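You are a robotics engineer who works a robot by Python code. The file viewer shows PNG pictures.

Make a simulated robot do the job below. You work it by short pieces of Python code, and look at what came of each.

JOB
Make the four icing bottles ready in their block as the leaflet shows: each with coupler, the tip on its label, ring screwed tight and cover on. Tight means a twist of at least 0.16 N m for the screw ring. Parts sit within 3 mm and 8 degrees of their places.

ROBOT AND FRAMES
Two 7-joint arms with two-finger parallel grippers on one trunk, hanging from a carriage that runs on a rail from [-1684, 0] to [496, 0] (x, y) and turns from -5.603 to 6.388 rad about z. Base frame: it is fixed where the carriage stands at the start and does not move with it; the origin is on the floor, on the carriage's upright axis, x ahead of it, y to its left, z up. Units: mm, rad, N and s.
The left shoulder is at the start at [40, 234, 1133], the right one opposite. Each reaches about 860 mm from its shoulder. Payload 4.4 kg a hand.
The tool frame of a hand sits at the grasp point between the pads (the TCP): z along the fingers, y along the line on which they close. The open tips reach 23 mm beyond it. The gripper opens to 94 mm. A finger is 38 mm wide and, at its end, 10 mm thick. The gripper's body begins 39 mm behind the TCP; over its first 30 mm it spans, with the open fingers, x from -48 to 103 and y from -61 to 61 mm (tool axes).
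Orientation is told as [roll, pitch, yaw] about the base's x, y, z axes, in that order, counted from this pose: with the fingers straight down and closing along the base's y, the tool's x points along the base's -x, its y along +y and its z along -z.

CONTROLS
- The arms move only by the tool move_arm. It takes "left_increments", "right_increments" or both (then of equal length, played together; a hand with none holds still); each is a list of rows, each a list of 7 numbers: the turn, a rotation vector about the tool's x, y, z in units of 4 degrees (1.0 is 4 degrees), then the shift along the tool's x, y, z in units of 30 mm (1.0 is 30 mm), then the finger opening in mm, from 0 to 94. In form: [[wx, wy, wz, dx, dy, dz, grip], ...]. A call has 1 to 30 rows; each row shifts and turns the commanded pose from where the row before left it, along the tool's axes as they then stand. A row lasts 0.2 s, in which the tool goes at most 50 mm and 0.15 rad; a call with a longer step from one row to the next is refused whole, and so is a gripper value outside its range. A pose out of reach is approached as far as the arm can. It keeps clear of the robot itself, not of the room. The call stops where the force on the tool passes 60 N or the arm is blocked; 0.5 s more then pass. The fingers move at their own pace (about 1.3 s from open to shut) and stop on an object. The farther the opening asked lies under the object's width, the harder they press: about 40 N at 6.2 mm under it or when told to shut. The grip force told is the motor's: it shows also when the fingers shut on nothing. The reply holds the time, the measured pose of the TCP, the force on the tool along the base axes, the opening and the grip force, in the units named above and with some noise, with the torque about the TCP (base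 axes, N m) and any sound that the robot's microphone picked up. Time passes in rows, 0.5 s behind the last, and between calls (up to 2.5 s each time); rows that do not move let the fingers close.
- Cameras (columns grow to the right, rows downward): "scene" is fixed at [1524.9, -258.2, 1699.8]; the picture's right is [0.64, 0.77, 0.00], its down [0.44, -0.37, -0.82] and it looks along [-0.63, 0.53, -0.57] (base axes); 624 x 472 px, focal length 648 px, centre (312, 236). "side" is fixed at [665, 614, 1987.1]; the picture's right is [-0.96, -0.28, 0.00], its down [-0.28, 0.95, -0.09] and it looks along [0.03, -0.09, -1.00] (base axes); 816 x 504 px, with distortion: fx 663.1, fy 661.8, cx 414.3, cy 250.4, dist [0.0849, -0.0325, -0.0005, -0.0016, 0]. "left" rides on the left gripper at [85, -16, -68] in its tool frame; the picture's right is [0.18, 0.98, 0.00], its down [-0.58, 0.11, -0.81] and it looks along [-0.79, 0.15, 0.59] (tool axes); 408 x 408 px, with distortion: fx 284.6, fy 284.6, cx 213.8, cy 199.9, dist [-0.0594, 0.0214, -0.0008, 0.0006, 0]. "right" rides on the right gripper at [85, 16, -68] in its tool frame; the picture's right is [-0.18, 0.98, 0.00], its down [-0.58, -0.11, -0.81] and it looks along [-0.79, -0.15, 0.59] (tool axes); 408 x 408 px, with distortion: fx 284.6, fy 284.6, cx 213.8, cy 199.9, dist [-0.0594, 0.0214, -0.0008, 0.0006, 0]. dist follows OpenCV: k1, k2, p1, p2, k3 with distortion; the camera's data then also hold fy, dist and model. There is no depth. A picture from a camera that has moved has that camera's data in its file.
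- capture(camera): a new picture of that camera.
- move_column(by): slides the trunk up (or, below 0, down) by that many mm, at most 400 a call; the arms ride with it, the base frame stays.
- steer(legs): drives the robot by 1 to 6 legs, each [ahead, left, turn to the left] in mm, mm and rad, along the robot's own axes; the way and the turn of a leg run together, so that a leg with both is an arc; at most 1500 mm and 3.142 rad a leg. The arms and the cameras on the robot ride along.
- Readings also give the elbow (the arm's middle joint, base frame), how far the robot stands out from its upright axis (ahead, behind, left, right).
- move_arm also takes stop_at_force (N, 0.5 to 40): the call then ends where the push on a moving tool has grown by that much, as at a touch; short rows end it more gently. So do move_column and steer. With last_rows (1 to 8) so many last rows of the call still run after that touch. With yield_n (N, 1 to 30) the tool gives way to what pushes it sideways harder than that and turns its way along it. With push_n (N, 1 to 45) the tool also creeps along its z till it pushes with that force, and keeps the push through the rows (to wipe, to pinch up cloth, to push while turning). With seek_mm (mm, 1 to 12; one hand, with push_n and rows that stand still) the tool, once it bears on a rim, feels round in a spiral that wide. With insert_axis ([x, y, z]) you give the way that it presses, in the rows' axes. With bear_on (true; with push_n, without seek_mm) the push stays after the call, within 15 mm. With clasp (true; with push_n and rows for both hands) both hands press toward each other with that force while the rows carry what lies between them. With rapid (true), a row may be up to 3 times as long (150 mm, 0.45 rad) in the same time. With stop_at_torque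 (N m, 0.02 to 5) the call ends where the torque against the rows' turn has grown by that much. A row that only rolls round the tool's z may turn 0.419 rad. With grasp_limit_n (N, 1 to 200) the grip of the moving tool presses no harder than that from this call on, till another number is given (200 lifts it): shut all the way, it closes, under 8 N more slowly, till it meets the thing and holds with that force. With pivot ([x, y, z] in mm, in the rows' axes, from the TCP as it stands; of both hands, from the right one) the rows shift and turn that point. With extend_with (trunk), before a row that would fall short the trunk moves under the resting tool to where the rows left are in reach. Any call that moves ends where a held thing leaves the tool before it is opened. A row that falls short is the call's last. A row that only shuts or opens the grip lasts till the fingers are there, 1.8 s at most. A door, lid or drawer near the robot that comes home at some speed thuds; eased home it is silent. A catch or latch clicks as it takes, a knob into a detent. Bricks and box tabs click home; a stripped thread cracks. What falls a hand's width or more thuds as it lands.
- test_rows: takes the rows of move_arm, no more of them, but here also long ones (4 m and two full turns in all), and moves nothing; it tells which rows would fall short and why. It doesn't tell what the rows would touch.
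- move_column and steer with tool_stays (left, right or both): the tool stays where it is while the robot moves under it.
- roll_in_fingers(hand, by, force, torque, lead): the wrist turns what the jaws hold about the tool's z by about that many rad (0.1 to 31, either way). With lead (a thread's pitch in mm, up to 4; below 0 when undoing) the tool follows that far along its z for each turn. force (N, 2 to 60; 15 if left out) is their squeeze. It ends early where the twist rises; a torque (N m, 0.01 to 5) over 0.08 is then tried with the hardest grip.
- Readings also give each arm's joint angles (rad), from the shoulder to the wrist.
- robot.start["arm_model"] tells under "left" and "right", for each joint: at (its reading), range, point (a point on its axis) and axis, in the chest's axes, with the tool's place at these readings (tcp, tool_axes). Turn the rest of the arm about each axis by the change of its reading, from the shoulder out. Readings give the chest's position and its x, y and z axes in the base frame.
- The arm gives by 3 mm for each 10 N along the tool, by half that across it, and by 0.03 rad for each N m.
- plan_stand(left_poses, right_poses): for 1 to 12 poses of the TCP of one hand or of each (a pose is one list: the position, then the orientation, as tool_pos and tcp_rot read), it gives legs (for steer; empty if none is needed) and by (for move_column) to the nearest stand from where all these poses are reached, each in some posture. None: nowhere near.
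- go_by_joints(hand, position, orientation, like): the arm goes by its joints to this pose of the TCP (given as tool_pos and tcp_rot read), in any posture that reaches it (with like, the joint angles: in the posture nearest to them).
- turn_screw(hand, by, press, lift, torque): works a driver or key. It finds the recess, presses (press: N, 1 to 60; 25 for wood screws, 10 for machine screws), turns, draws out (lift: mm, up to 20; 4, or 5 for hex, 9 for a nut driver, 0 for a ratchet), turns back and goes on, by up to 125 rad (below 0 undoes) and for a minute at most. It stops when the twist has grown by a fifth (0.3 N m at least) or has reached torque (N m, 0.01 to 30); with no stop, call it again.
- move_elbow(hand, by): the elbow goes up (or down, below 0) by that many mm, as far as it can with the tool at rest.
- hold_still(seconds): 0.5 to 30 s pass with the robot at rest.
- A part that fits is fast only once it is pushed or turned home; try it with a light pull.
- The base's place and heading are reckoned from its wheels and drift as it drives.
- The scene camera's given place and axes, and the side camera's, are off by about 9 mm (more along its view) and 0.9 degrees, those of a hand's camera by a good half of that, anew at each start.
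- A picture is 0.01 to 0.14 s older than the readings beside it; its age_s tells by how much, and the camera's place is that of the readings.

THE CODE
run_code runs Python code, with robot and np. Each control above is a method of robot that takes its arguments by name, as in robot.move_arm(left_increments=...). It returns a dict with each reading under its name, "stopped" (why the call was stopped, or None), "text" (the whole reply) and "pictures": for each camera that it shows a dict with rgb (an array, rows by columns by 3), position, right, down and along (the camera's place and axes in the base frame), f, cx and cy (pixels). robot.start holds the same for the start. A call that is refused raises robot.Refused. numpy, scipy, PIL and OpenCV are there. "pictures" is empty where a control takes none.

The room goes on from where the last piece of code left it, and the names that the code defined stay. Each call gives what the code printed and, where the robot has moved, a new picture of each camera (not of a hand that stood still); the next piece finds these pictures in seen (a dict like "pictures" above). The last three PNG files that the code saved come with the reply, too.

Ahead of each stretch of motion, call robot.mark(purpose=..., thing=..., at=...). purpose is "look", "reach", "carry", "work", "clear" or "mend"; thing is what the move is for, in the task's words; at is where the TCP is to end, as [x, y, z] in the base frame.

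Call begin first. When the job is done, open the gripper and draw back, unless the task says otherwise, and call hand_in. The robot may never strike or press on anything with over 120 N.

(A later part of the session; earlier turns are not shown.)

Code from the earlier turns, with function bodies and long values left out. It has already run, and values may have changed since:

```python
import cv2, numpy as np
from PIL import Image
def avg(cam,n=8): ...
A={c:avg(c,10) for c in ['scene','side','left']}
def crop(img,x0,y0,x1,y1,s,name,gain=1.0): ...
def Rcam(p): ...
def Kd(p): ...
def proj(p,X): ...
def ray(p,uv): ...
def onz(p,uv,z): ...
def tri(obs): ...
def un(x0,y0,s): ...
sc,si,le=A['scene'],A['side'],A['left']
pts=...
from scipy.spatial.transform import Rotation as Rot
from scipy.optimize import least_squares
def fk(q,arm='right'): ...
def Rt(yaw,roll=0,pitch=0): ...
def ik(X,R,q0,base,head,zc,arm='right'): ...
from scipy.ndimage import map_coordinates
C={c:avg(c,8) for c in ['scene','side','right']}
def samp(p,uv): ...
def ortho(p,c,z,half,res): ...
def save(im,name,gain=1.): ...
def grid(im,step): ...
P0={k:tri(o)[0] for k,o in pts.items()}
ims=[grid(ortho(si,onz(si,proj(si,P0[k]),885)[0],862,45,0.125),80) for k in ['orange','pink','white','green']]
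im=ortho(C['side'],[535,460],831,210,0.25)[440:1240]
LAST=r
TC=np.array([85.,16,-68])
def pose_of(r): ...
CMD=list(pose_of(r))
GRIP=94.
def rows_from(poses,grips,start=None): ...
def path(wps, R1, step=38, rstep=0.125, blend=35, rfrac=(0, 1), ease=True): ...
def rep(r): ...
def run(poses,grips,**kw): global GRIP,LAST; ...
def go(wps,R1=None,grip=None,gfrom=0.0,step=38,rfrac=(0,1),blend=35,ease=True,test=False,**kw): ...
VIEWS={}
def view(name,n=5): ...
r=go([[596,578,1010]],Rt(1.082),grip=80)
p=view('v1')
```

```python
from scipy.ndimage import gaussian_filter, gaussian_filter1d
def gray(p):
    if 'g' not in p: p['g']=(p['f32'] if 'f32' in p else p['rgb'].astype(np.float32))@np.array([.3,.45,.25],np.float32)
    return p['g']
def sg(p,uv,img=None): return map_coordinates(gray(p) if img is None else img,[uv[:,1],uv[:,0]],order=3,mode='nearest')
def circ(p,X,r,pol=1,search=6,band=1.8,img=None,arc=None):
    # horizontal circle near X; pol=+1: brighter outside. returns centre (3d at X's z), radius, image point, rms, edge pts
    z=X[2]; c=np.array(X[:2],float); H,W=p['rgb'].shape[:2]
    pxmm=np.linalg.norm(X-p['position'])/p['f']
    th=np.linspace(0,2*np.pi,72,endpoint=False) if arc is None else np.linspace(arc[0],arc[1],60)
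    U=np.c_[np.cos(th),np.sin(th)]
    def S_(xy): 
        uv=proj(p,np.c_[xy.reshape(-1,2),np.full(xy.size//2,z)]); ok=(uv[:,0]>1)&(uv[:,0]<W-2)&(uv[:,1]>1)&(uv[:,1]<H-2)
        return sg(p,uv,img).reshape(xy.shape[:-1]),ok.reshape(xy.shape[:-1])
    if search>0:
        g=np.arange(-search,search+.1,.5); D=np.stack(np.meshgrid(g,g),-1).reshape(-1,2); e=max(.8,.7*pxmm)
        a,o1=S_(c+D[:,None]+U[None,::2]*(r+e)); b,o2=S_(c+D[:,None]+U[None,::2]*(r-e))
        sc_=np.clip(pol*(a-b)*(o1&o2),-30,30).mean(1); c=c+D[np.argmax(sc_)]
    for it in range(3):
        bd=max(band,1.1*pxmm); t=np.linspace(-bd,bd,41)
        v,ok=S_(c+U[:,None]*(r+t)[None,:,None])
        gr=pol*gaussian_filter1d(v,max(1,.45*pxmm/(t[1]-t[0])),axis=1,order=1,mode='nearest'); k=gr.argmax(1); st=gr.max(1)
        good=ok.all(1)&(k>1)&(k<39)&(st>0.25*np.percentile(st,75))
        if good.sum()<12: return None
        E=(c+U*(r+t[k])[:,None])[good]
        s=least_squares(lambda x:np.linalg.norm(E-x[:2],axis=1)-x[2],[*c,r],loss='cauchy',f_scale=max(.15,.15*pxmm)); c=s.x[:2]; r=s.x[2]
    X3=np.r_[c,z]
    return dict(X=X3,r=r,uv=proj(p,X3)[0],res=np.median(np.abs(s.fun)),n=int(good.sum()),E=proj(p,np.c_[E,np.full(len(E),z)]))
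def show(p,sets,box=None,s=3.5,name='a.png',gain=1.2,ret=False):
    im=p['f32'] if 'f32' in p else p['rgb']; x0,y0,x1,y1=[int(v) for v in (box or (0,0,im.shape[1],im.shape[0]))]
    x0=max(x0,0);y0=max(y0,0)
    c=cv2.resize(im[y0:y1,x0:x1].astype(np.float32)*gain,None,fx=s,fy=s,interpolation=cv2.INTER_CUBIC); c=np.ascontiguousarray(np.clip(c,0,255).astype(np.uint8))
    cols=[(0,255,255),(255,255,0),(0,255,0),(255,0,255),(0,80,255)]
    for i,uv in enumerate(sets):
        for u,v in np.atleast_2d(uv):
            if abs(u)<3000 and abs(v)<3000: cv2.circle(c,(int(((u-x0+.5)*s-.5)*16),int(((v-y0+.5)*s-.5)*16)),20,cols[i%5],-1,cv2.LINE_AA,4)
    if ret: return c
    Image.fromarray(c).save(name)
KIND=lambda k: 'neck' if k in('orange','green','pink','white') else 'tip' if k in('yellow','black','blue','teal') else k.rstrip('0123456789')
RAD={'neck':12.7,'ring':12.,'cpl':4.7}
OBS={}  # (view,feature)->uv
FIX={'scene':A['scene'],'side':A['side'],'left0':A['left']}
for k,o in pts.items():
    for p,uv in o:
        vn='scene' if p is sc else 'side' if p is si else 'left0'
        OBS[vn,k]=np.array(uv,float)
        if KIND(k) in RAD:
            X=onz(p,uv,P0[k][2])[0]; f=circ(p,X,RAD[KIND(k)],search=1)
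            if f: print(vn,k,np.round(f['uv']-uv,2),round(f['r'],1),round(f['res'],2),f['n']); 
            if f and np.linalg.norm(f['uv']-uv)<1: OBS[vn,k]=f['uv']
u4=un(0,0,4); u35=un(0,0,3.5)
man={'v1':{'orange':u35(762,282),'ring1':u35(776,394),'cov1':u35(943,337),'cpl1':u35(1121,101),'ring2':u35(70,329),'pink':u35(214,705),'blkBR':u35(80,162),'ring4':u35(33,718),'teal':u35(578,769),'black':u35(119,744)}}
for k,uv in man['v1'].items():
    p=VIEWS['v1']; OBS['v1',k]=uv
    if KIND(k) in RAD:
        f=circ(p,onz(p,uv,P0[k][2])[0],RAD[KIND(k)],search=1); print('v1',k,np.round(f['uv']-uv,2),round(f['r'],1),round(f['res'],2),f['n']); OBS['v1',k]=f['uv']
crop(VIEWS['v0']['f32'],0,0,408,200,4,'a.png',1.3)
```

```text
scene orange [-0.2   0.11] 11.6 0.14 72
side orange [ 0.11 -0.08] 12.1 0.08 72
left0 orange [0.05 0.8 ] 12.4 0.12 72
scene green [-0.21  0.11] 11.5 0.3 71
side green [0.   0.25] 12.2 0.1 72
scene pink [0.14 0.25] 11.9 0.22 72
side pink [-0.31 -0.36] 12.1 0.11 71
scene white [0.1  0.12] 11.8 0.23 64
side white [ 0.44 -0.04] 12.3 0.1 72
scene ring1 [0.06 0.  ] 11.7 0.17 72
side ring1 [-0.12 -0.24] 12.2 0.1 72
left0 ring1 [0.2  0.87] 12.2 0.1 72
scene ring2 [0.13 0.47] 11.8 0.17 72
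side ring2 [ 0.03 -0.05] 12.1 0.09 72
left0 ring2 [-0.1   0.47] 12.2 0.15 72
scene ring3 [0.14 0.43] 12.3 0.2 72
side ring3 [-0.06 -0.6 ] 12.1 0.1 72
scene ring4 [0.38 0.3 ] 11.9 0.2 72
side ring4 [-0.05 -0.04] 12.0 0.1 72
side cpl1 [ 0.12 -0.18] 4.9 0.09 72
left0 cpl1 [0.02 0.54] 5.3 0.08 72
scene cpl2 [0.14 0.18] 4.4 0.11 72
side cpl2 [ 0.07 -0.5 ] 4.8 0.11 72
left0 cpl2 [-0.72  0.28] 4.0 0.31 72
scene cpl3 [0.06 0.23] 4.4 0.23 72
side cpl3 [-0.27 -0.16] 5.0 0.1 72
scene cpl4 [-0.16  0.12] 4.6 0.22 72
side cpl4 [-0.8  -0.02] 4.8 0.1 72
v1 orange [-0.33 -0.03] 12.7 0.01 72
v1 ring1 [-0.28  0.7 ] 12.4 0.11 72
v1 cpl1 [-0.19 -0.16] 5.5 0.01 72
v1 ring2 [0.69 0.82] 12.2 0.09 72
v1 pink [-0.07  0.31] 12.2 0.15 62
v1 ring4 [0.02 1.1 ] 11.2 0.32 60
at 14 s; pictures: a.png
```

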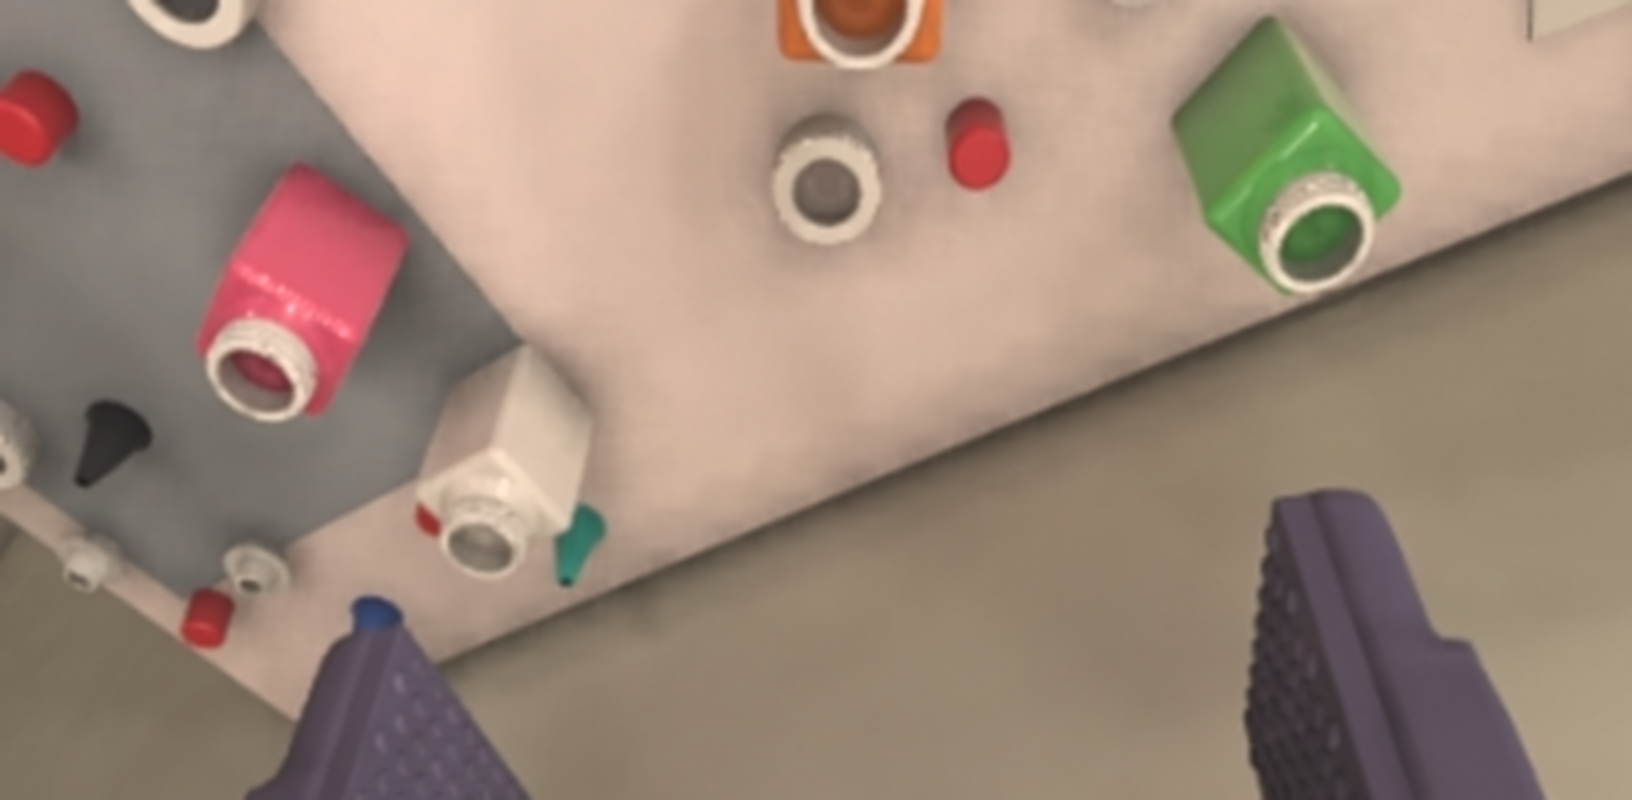

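```python
man={'green':u4(1318,241),'pink':u4(260,376),'white':u4(483,548),'ring1':u4(827,190),'cov1':u4(979,158),'cpl3':u4(251,582),'cov4':u4(204,632),'teal':u4(565,581),'black':u4(81,482),'cov2':u4(22,133),'orange':u4(861,7)}
for k,uv in man.items():
    p=VIEWS['v0']; OBS['v0',k]=uv
    if KIND(k) in RAD:
        f=circ(p,onz(p,uv,P0[k][2])[0],RAD[KIND(k)],search=1); print('v0',k,np.round(f['uv']-uv,2),round(f['r'],1),round(f['res'],2),f['n']); OBS['v0',k]=f['uv']
del OBS['v1','ring4']
# nominal mount
def nominal():
    Rs=[];
    for p in VIEWS.values(): Rs.append(Rot.from_matrix(p['tR'].T@Rcam(p).T))
    return Rot.concatenate(Rs).mean().as_matrix()
al=np.array([-.7918,-.1494,.5922]); 
RC=nominal(); print(RC.T)
ims=[]
for n in ['v0','v1']:
    ims.append(show(VIEWS[n],[],(40,110,190,300),5,gain=2,ret=True)); ims.append(show(VIEWS[n],[],(260,110,408,300),5,gain=2,ret=True))
Image.fromarray(np.hstack(ims[:2])).save('a.png');Image.fromarray(np.hstack(ims[2:])).save('b.png')
```

```text
v0 green [0.58 0.78] 12.5 0.09 72
v0 pink [-1.06  1.37] 12.3 0.12 72
v0 white [-0.69  0.04] 12.3 0.1 72
v0 ring1 [-0.17  0.69] 12.2 0.09 72
v0 cpl3 [-0.3   0.91] 4.3 0.14 72
v0 orange [-0.39 -0.45] 12.5 0.08 36
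[[-1.85005445e-01  9.82737452e-01  2.92880572e-04]
 [-5.80465900e-01 -1.09035238e-01 -8.06951458e-01]
 [-7.92989486e-01 -1.49460421e-01  5.90617692e-01]]
at 14 s; pictures: a.png, b.png
```

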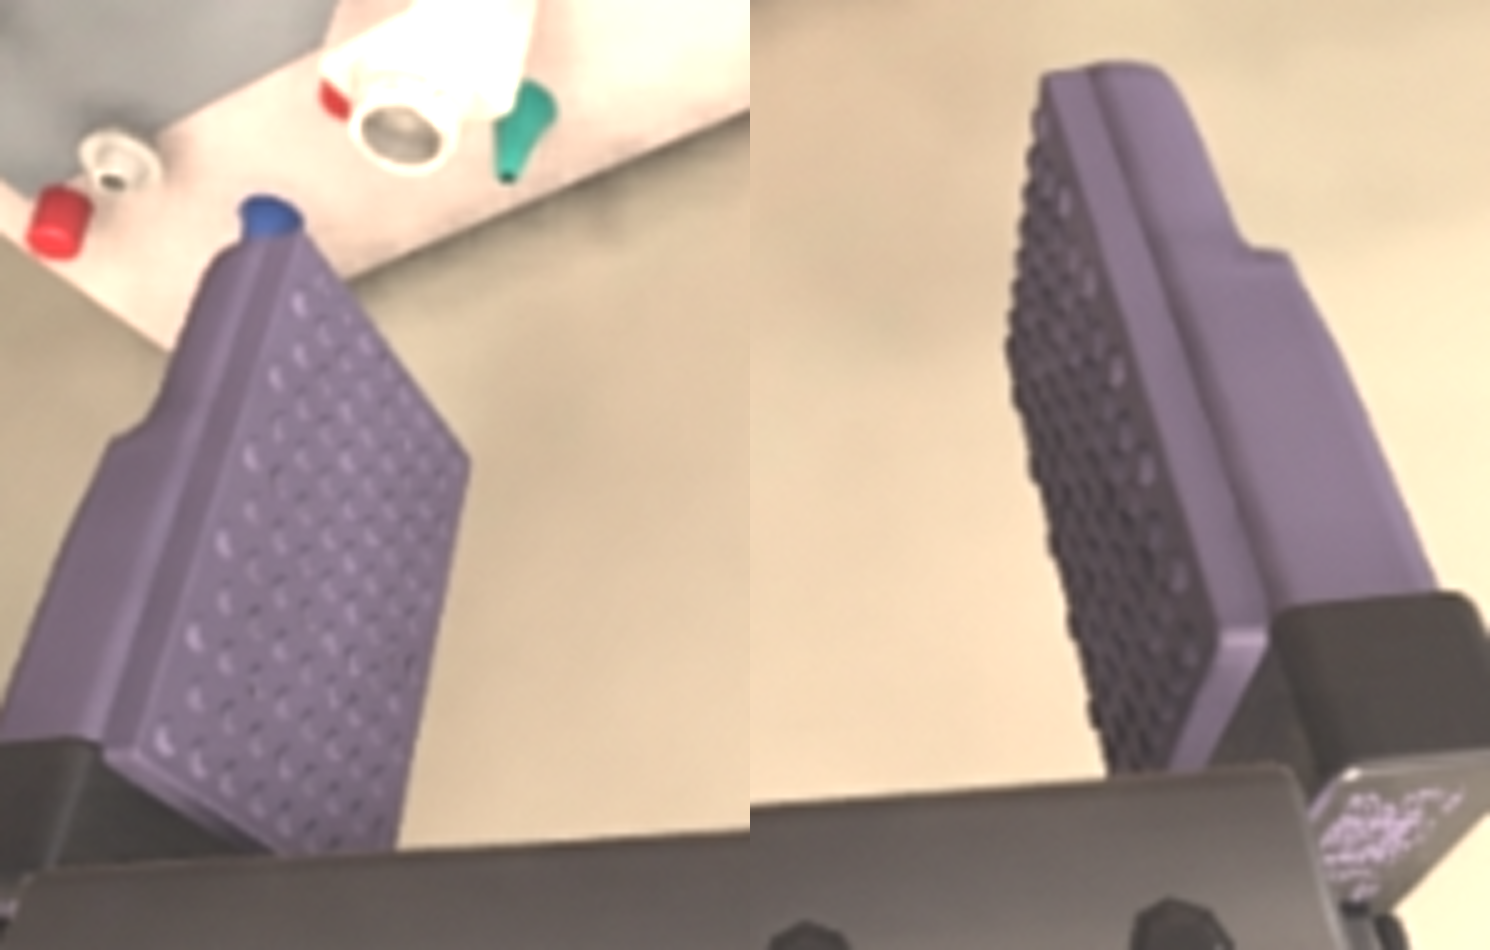

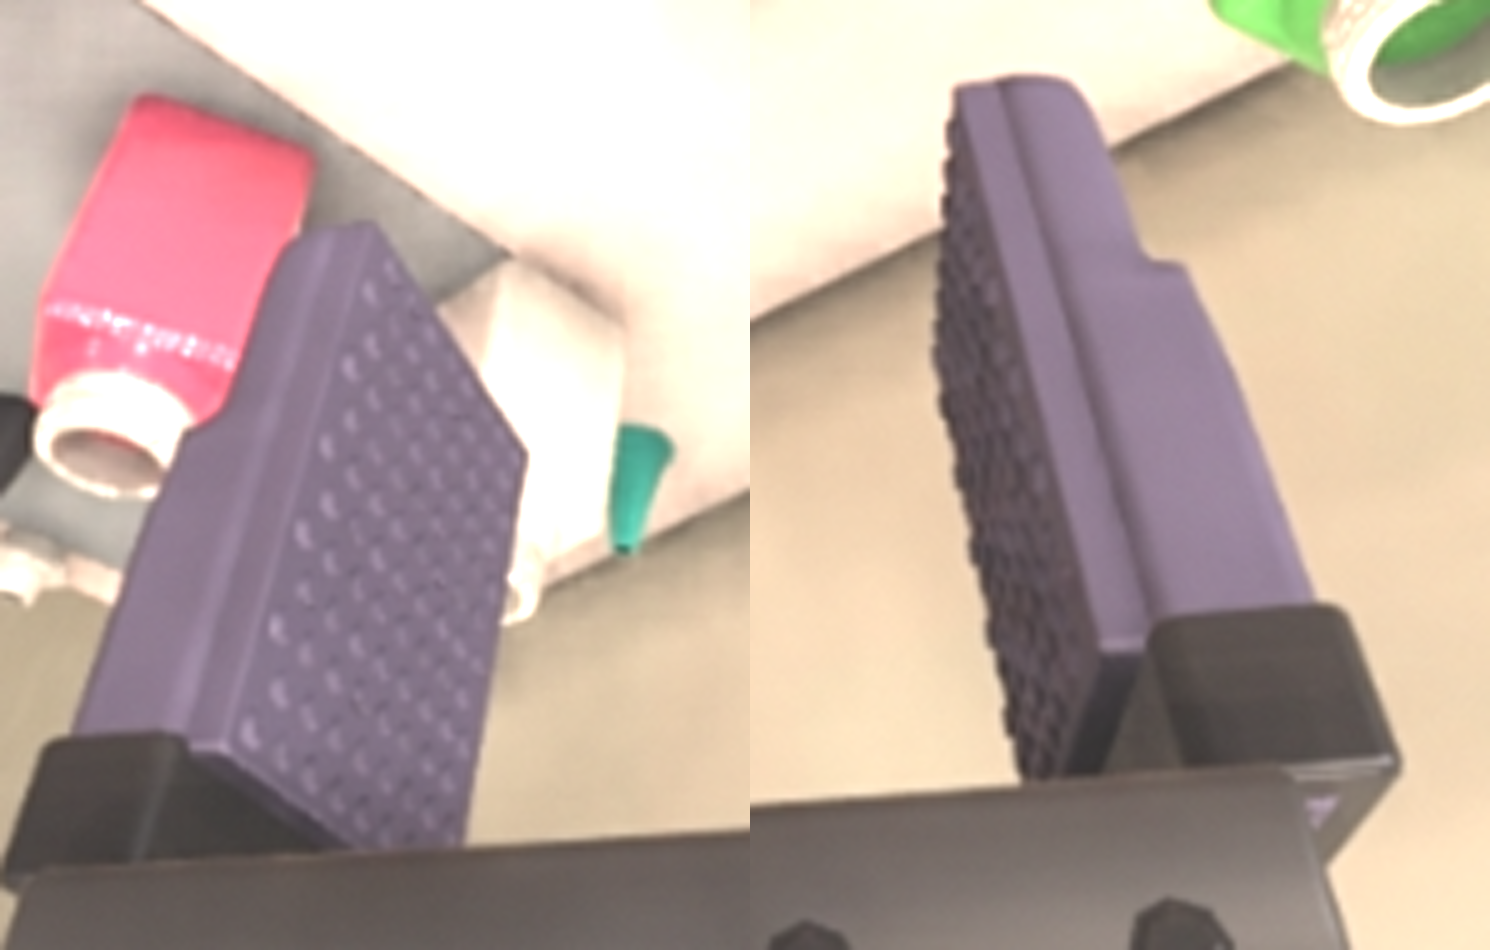

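```python
fl=un(40,110,5); fr=lambda u,v:un(260,110,5)(u-750,v)
FING=[(94.1,-1,0,fl(303,229)),(94.1,-1,1,fl(471,459)),(94.1,-1,2,fl(138,757)),(94.1,1,0,fr(1043,75)),(94.1,1,1,fr(1007,343)),(94.1,1,2,fr(1223,634)),
(80.1,-1,0,fl(375,222)),(80.1,-1,1,fl(528,452)),(80.1,-1,2,fl(228,748)),(80.1,1,0,fr(955,88)),(80.1,1,1,fr(933,350)),(80.1,1,2,fr(1101,648))]
def fproj(p,pos,R,X):
    Y=(X-pos)@R; x=Y[...,0]/Y[...,2]; y=Y[...,1]/Y[...,2]; k1,k2,p1,p2,_=p.get('dist',np.zeros(5)); r2=x*x+y*y; f=1+k1*r2+k2*r2*r2
    return np.stack([p['f']*(x*f+2*p1*x*y+p2*(r2+2*x*x))+p['cx'],p.get('fy',p['f'])*(y*f+p1*(r2+2*y*y)+2*p2*x*y)+p['cy']],-1)
ex=lambda v:Rot.from_rotvec(v).as_matrix()
def vpose(p):
    # mean of the reply's reading and the picture's own reading
    R2=Rcam(p).T@RC.T; t2=p['position']-R2@TC
    return (p['tp']+t2)/2, Rot.from_matrix([p['tR'],R2]).mean().as_matrix()
GROUP=lambda k: 'tab' if k[:3] in('tab','mat') else 'blk' if k[:3] in('blk','lab') else KIND(k)
SOL={}; SIG={}
def ba(verbose=True):
    feats=sorted({k for _,k in OBS}); vs=sorted({v for v,_ in OBS}); grp=sorted({GROUP(k) for k in feats})
    idx={};x0=[]
    def add(n,v): v=SOL.get(n,v); idx[n]=slice(len(x0),len(x0)+len(v)); x0.extend(v)
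    add('mount',np.zeros(6)); add('fing',[19,23,.3,-25,19])
    for v in vs: add('V'+v,np.zeros(6))
    for k in feats: add('P'+k,P0[k])
    for g in grp: add('Z'+g,[np.mean([P0[k][2] for k in feats if GROUP(k)==g])])
    byv={v:[k for k in feats if (v,k) in OBS] for v in vs}; UV={v:np.array([OBS[v,k] for k in byv[v]]) for v in vs}
    SG={v:np.array([SIG.get((v,k),.3 if KIND(k) in RAD else .6) for k in byv[v]])[:,None] for v in vs}
    base={v:(FIX[v]['position'],Rcam(FIX[v]).T) if v in FIX else vpose(VIEWS[v]) for v in vs}
    def f(x,dbg=False):
        m=x[idx['mount']]; tc=TC+m[:3]; Rc=ex(m[3:]/1000)@RC; res=[m/np.array([3,3,3,6,6,6])]
        a,zt,e,zr,a2=x[idx['fing']]; res.append([(a-19)/1,(zt-23)/.5,(e-.3)/.5,(a2-a)/1])
        Xf=np.array([[(a,-a,a2)[c],s*(w/2+e),(zt,zt,zr)[c]] for w,s,c,_ in FING])
        rf=fproj(VIEWS['v0'],tc,Rc,Xf)-np.array([q[3] for q in FING]); res.append(rf.ravel()/1.0)
        if dbg: print('fing',np.round(x[idx['fing']],1),'rms',np.round(rf.std(),2))
        for v in vs:
            d=x[idx['V'+v]]; t,R=base[v]; t=t+d[:3]; R=ex(d[3:]/1000)@R
            if v in FIX: p=FIX[v]; res.append(d/np.array([10,10,8,14,14,16]))
            else: p=VIEWS[v]; res.append(d/np.array([.45,.45,.4,1.2,1.2,1.2])); t,R=t+R@tc,R@Rc
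            e_=fproj(p,t,R,np.array([x[idx['P'+k]] for k in byv[v]]))-UV[v]
            u=e_/SG[v]; res.append((u/np.sqrt(np.sqrt(1+(u/2)**2))).ravel())
            if dbg: print(v,np.round(d,1),'rms',np.round(e_.std(),2),[(k,np.round(q,1).tolist()) for k,q in zip(byv[v],e_) if np.abs(q).max()>1])
        res.append([(x[idx['P'+k]][2]-x[idx['Z'+GROUP(k)]][0])/.4 for k in feats])
        return np.concatenate(res)
    s=least_squares(f,np.array(x0,float),method='lm')
    for n in idx: SOL[n]=s.x[idx[n]].copy()
    cov=np.linalg.inv(s.jac.T@s.jac); sd_=np.sqrt(np.diag(cov))
    if verbose:
        f(s.x,True); print('mount',np.round(SOL['mount'],2),np.round(sd_[idx['mount']],2)); print({g:(round(SOL['Z'+g][0],1),round(sd_[idx['Z'+g]][0],1)) for g in grp})
        print('; '.join(f"{k} {np.round(SOL['P'+k],1).tolist()}±{sd_[idx['P'+k]][:2].max():.1f}" for k in feats))
def cal(p,name=None):
    # picture with corrected pose
    q=dict(p); d=SOL.get('V'+str(name),np.zeros(6))
    if 'tp' in p:
        t,R=vpose(p); t=t+d[:3]; R=ex(d[3:]/1000)@R; m=SOL['mount']; q['TP'],q['TR']=t,R; t,R=t+R@(TC+m[:3]),R@ex(m[3:]/1000)@RC
    else: t=p['position']+d[:3]; R=ex(d[3:]/1000)@Rcam(p).T
    q['position']=t; q['right'],q['down'],q['along']=R.T; return q
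def V(n): return cal(VIEWS[n],n)
ba()
```

```text
fing [ 17.5  22.9  -0.1 -27.2  17.5] rms 0.61
left0 [-0.4  2.9  3.8  4.7  4.6 -1.7] rms 0.17 []
scene [  2.2  11.  -10.7   5.9   6.2   7.5] rms 0.24 []
side [ 2.7 -6.6  3.8  0.4  6.9  1.2] rms 0.23 []
v0 [ 0.1  0.   0.1  0.3 -0.7 -0.3] rms 0.27 []
v1 [-0.1 -0.  -0.1  0.1  0.1  0.1] rms 0.19 []
mount [ 12.32   4.78   1.76   4.22 -12.05   8.37] [0.99 0.43 1.   1.89 2.59 3.13]
{'blk': (np.float64(840.7), np.float64(1.9)), 'cov': (np.float64(820.8), np.float64(1.9)), 'cpl': (np.float64(821.5), np.float64(1.8)), 'neck': (np.float64(892.6), np.float64(1.6)), 'ring': (np.float64(817.2), np.float64(1.8)), 'tab': (np.float64(796.7), np.float64(2.0)), 'tip': (np.float64(837.6), np.float64(1.9))}
black [983.9, 610.6, 837.6]±2.2; blkBL [346.5, 522.9, 840.7]±1.6; blkBR [724.1, 490.5, 840.7]±1.4; blkFL [340.3, 420.6, 840.7]±1.6; blkFR [716.3, 389.0, 840.6]±1.6; blue [971.8, 752.5, 837.5]±2.3; cov1 [598.0, 674.7, 820.8]±1.4; cov2 [882.4, 512.9, 820.9]±1.8; cov3 [877.9, 708.9, 820.9]±2.0; cov4 [1041.4, 707.0, 820.7]±2.5; cpl1 [530.4, 643.8, 821.6]±1.3; cpl2 [825.5, 447.6, 821.6]±1.6; cpl3 [989.4, 695.0, 821.5]±2.2; cpl4 [1062.6, 651.7, 821.4]±2.5; green [507.5, 711.9, 892.5]±1.4; matFL [797.2, 417.3, 796.8]±1.7; matFR [1055.9, 417.6, 796.7]±2.6; orange [601.4, 592.8, 892.4]±1.1; pink [830.4, 595.8, 892.7]±1.5; ring1 [651.1, 662.9, 816.9]±1.3; ring2 [797.5, 509.0, 817.4]±1.5; ring3 [998.8, 403.7, 817.0]±2.3; ring4 [1037.5, 584.0, 817.2]±2.3; tabBR [1084.3, 795.7, 796.7]±2.8; tabFR [1085.0, 381.8, 796.6]±2.7; teal [838.3, 754.9, 837.5]±1.8; white [814.3, 688.0, 892.7]±1.5; yellow [917.3, 446.4, 837.7]±2.1
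at 14 s; pictures: none, as the robot has not moved
```

```python
import inspect
src_ba=None
def autoobs(name,keys=None,search=4,quiet=False):
    p=V(name); out=[]
    for k in (keys or sorted({k for _,k in OBS})):
        if KIND(k) not in RAD or k in GONE: continue
        X=SOL.get('P'+k,P0[k]); Y=(X-p['position'])@Rcam(p).T
        if Y[2]<30 or np.hypot(Y[0],Y[1])/Y[2]>1.1: continue
        uv=proj(p,X)[0]
        if not(3<uv[0]<405 and 3<uv[1]<262): continue
        f=circ(p,X,RAD[KIND(k)],search=search)
        if f is None: continue
        rt={'neck':12.6,'ring':12.3,'cpl':5.3}[KIND(k)]; pxmm=np.linalg.norm(Y)/284
        ok=f['n']>=50 and f['res']<.08+.08*pxmm and abs(f['r']-rt)<.35+.35*pxmm
        if not quiet: print(' ',k,'ok' if ok else 'BAD','d',np.round(f['X']-X,1)[:2],'r',round(f['r'],2),'res',round(f['res'],2),f['n'])
        if ok: OBS[name,k]=f['uv']; out.append(f['E'])
    return out
GONE=set()
r=go([[601.5,591,935]],Rt(1.082))
p=view('v2'); E=autoobs('v2'); show(p,E,(0,0,408,280))
ba()
```

```text
t 15.1 pos [601.1, 591.8, 935.6] rot [0.003, 0.0, 1.081] F [-0.5, 0.4, 0.5] T [0.01, 0.02, -0.02] w 80.1 ff 0.0 stopped None
   q [1.41, 1.244, -1.48, 1.944, -1.641, 1.531, -1.433] elbow [894.0, 449.5, 1111.6] chest z 1133.0 cmd-meas [ 0.4 -0.8 -0.6] [-0.001 -0.003  0.001]
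   >> ["right joints allow a turn about the tool's z of: [4.363, -1.571]"]
  cpl1 ok d [ 1.4 -0.4] r 5.31 res 0.01 72
  orange BAD d [-0.4  4.3] r 13.81 res 0.86 66
  pink ok d [ 1.8 -0.4] r 12.17 res 0.14 72
  ring1 ok d [ 1.3 -0.5] r 12.05 res 0.09 72
fing [ 17.5  22.9  -0.1 -27.3  17.5] rms 0.63
left0 [ 0.3  3.3  3.5  3.7  3.9 -3. ] rms 0.17 []
scene [  2.   10.4 -10.6   5.9   6.3   7.1] rms 0.24 []
side [ 2.  -6.3  3.4 -0.4  5.8  0.8] rms 0.23 []
v0 [ 0.3 -0.1  0.1  0.2 -1.  -0.4] rms 0.27 []
v1 [ 0.3 -0.1 -0.1  0.  -0.4 -0.2] rms 0.19 []
v2 [-0.6  0.2  0.   0.2  0.5  0.3] rms 0.05 []
mount [ 12.38   4.97   1.62   5.32 -11.48   9.27] [0.98 0.41 0.99 1.73 2.3  3.08]
{'blk': (np.float64(841.1), np.float64(1.6)), 'cov': (np.float64(821.3), np.float64(1.6)), 'cpl': (np.float64(822.0), np.float64(1.5)), 'neck': (np.float64(893.0), np.float64(1.3)), 'ring': (np.float64(817.6), np.float64(1.4)), 'tab': (np.float64(797.2), np.float64(1.7)), 'tip': (np.float64(838.1), np.float64(1.5))}
black [984.3, 609.7, 838.2]±1.8; blkBL [347.1, 522.4, 841.1]±1.6; blkBR [724.5, 489.9, 841.2]±1.2; blkFL [340.9, 420.2, 841.2]±1.6; blkFR [716.6, 388.4, 841.0]±1.5; blue [972.2, 751.6, 838.0]±2.0; cov1 [598.6, 673.9, 821.3]±1.2; cov2 [882.8, 512.2, 821.4]±1.5; cov3 [878.3, 708.0, 821.4]±1.7; cov4 [1041.8, 706.1, 821.2]±2.1; cpl1 [531.1, 643.2, 822.0]±1.1; cpl2 [825.8, 447.0, 822.1]±1.4; cpl3 [989.8, 694.1, 822.0]±1.8; cpl4 [1062.9, 650.8, 821.9]±2.0; green [508.1, 711.2, 892.9]±1.2; matFL [797.5, 416.6, 797.3]±1.5; matFR [1056.2, 416.8, 797.3]±2.1; orange [601.8, 592.3, 892.8]±0.9; pink [830.7, 595.1, 893.1]±1.3; ring1 [651.5, 662.2, 817.4]±1.1; ring2 [797.9, 508.4, 817.9]±1.2; ring3 [999.0, 402.9, 817.5]±1.9; ring4 [1037.8, 583.2, 817.7]±1.9; tabBR [1084.7, 794.7, 797.2]±2.3; tabFR [1085.3, 381.0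, 797.1]±2.3; teal [838.7, 754.1, 838.0]±1.6; white [814.7, 687.3, 893.1]±1.3; yellow [917.6, 445.7, 838.2]±1.8
at 16 s; pictures: scene, right, side, a.png
```

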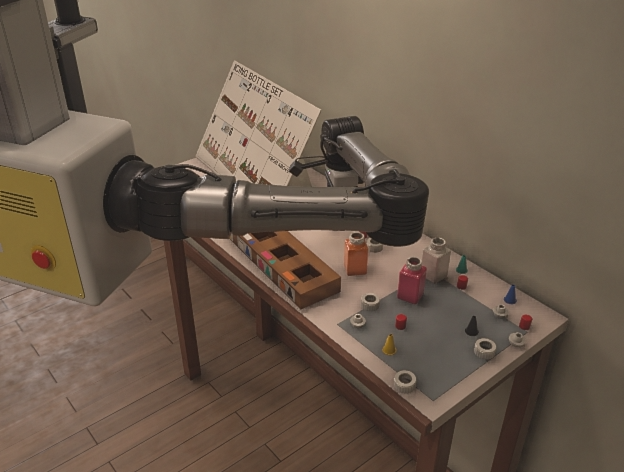

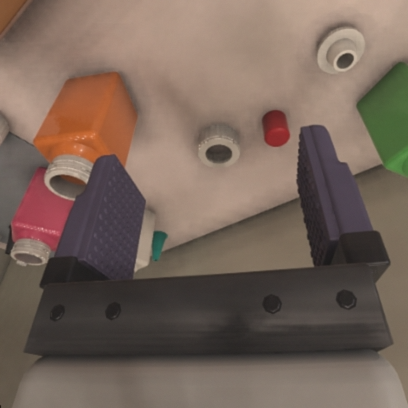

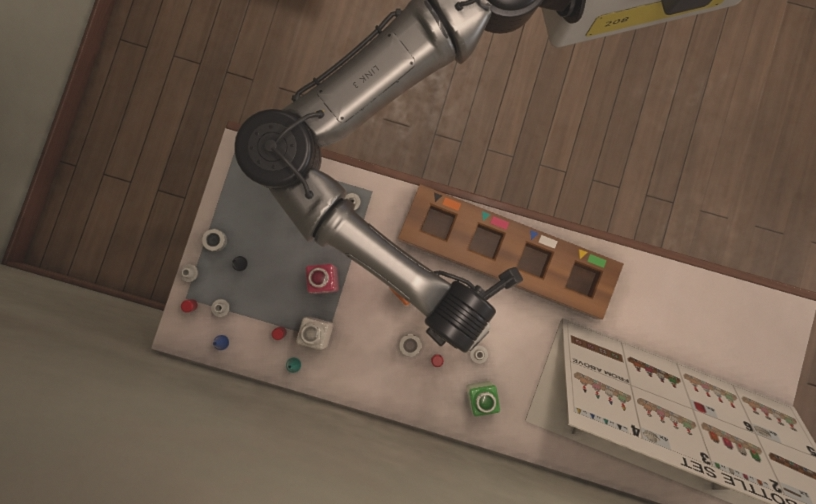

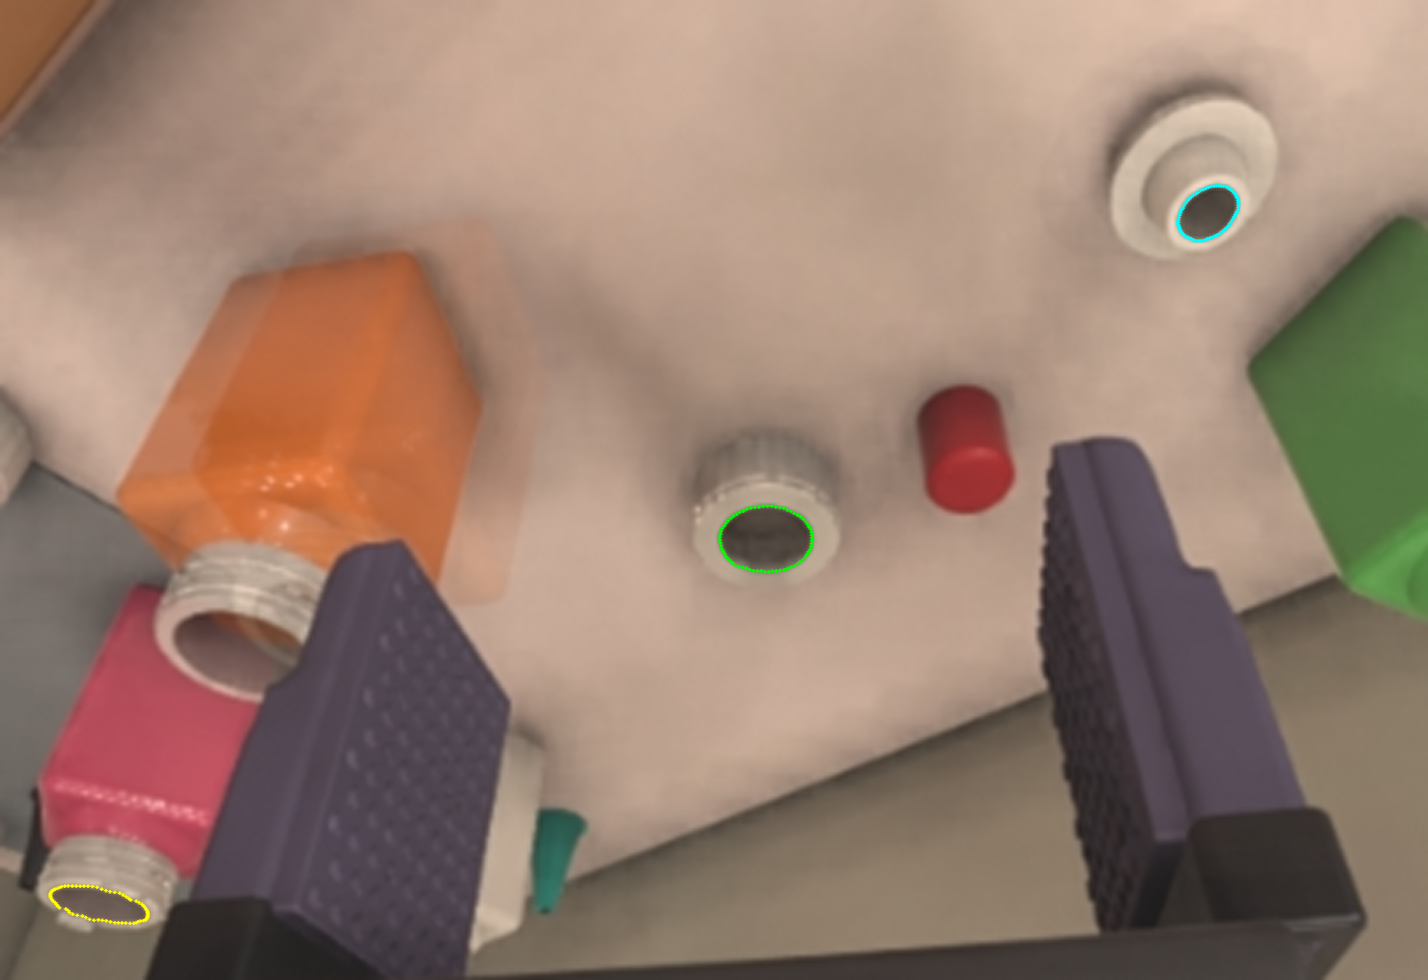

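```python
D={c:avg(c,4) for c in ['scene','side']}
p=view('v2'); 
p2=robot.capture(camera='right')['pictures']['right']
print('change between pictures',np.abs(p2['rgb'].astype(float)-p['f32']).max(2).mean())
crop(p['f32'],0,0,408,280,3.5,'a.png',1.2)
scn=cal(D['scene'],'scene'); sdn=cal(D['side'],'side')
X=onz(scn,[356,236],893)[0]; f=circ(scn,X,12,search=5); print(f['X'],f['r'],f['res'])
g=circ(V('v2'),f['X'],12.6,search=4); print(g['X'],g['r'],g['res'],g['n'])
crop(D['scene']['f32'],230,180,580,410,4,'b.png',1.3)
d=np.abs(D['side']['f32']-A['side']['f32']).max(2); save(cv2.resize(d,None,fx=1.8,fy=1.8),'c.png',4)
```

```text
change between pictures 1.2225587642545748
[687.7377952  566.75373312 893.        ] 11.753832677056957 0.14372324978591333
[694.15532996 565.29163107 893.        ] 12.045742671481309 0.08790660819241669 50
at 16 s; pictures: a.png, b.png, c.png
```

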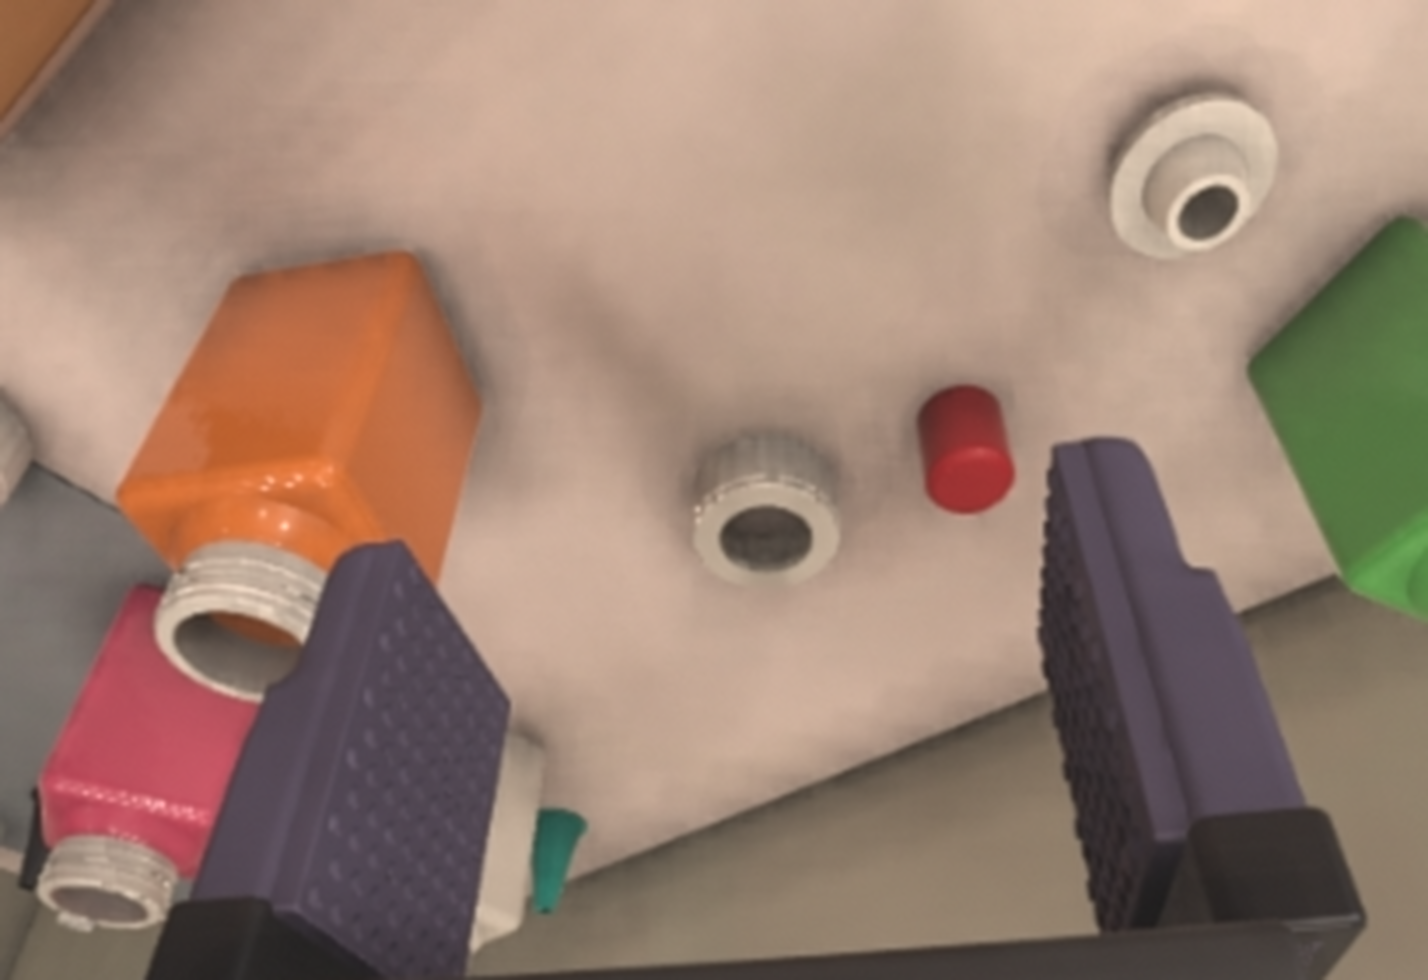

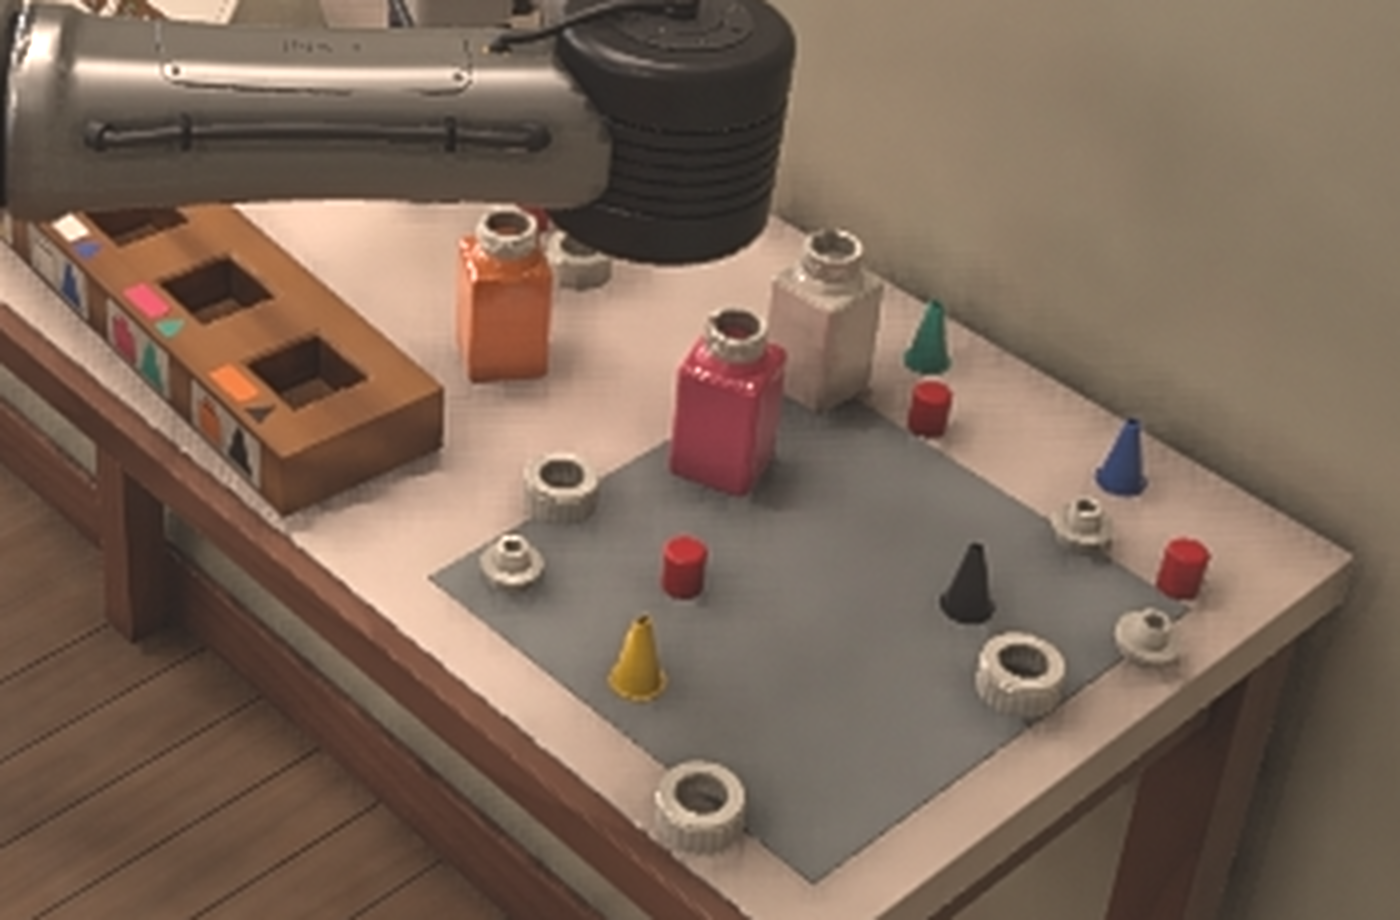

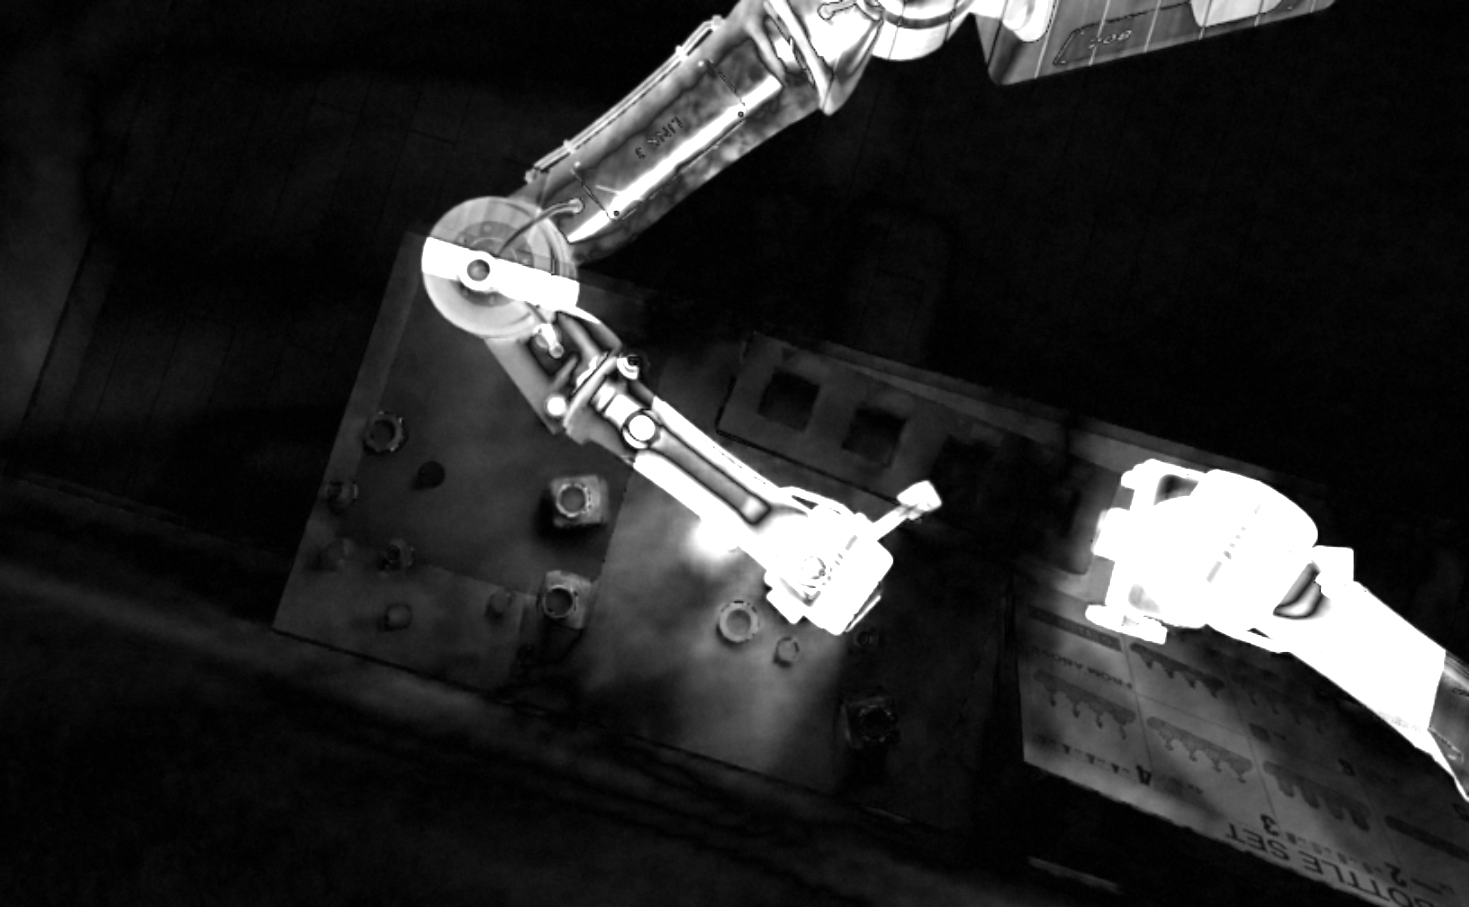

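```python
for k in ['cpl1','ring1','pink']: OBS.pop(('v2',k),None)
GONE.add('orange'); autoobs('v2',quiet=True)
robot.mark(purpose='reach',thing='orange icing bottle',at=[690,566,872])
r=go([[690,565,935]],Rt(1.082))
p=view('v3'); E=autoobs('v3'); ba(False)
p=V('v3'); g=circ(p,np.array([690,566,SOL['Zneck'][0]]),12.6,search=8); print(g['X'],g['r'],g['res'],g['n'])
def sq(c,yaw,h,z,n=25):
    t=np.linspace(-h,h,n); L=np.concatenate([np.c_[t,t*0+h],np.c_[t,t*0-h],np.c_[t*0+h,t],np.c_[t*0-h,t]])
    L=L@np.array([[np.cos(yaw),np.sin(yaw)],[-np.sin(yaw),np.cos(yaw)]]); return np.c_[L+c[:2],np.full(len(L),z)]
show(p,E+[g['E'],proj(p,sq(g['X'],1.082,22,797)),proj(p,sq(g['X'],1.082,22,873))],(0,0,408,280))
```

```text
t 16.6 pos [691.6, 564.5, 936.4] rot [0.004, -0.001, 1.084] F [-0.3, -0.5, -0.9] T [-0.01, -0.03, 0.0] w 80.1 ff 0.0 stopped None
   q [1.374, 1.497, -1.466, 2.061, -1.627, 1.492, -1.569] elbow [962.5, 387.3, 1122.4] chest z 1132.9 cmd-meas [-1.6  0.5 -1.4] [-0.003 -0.003 -0.002]
   >> ["right joints allow a turn about the tool's z of: [4.538, -1.396]"]
  cpl3 BAD d [ 3.5 -4.1] r 4.01 res 0.25 40
  cpl4 BAD d [4.4 5.5] r 4.33 res 0.07 32
  pink BAD d [4.6 3. ] r 12.81 res 0.59 43
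  ring1 ok d [1.1 0.6] r 12.21 res 0.07 51
  ring2 ok d [2.  0.4] r 12.24 res 0.09 71
  ring4 ok d [2.7 1. ] r 11.96 res 0.11 72
[695.79477688 565.390028   892.93393584] 12.250897478028618 0.006349485974041613 65
at 17 s; pictures: scene, right, side, a.png
```

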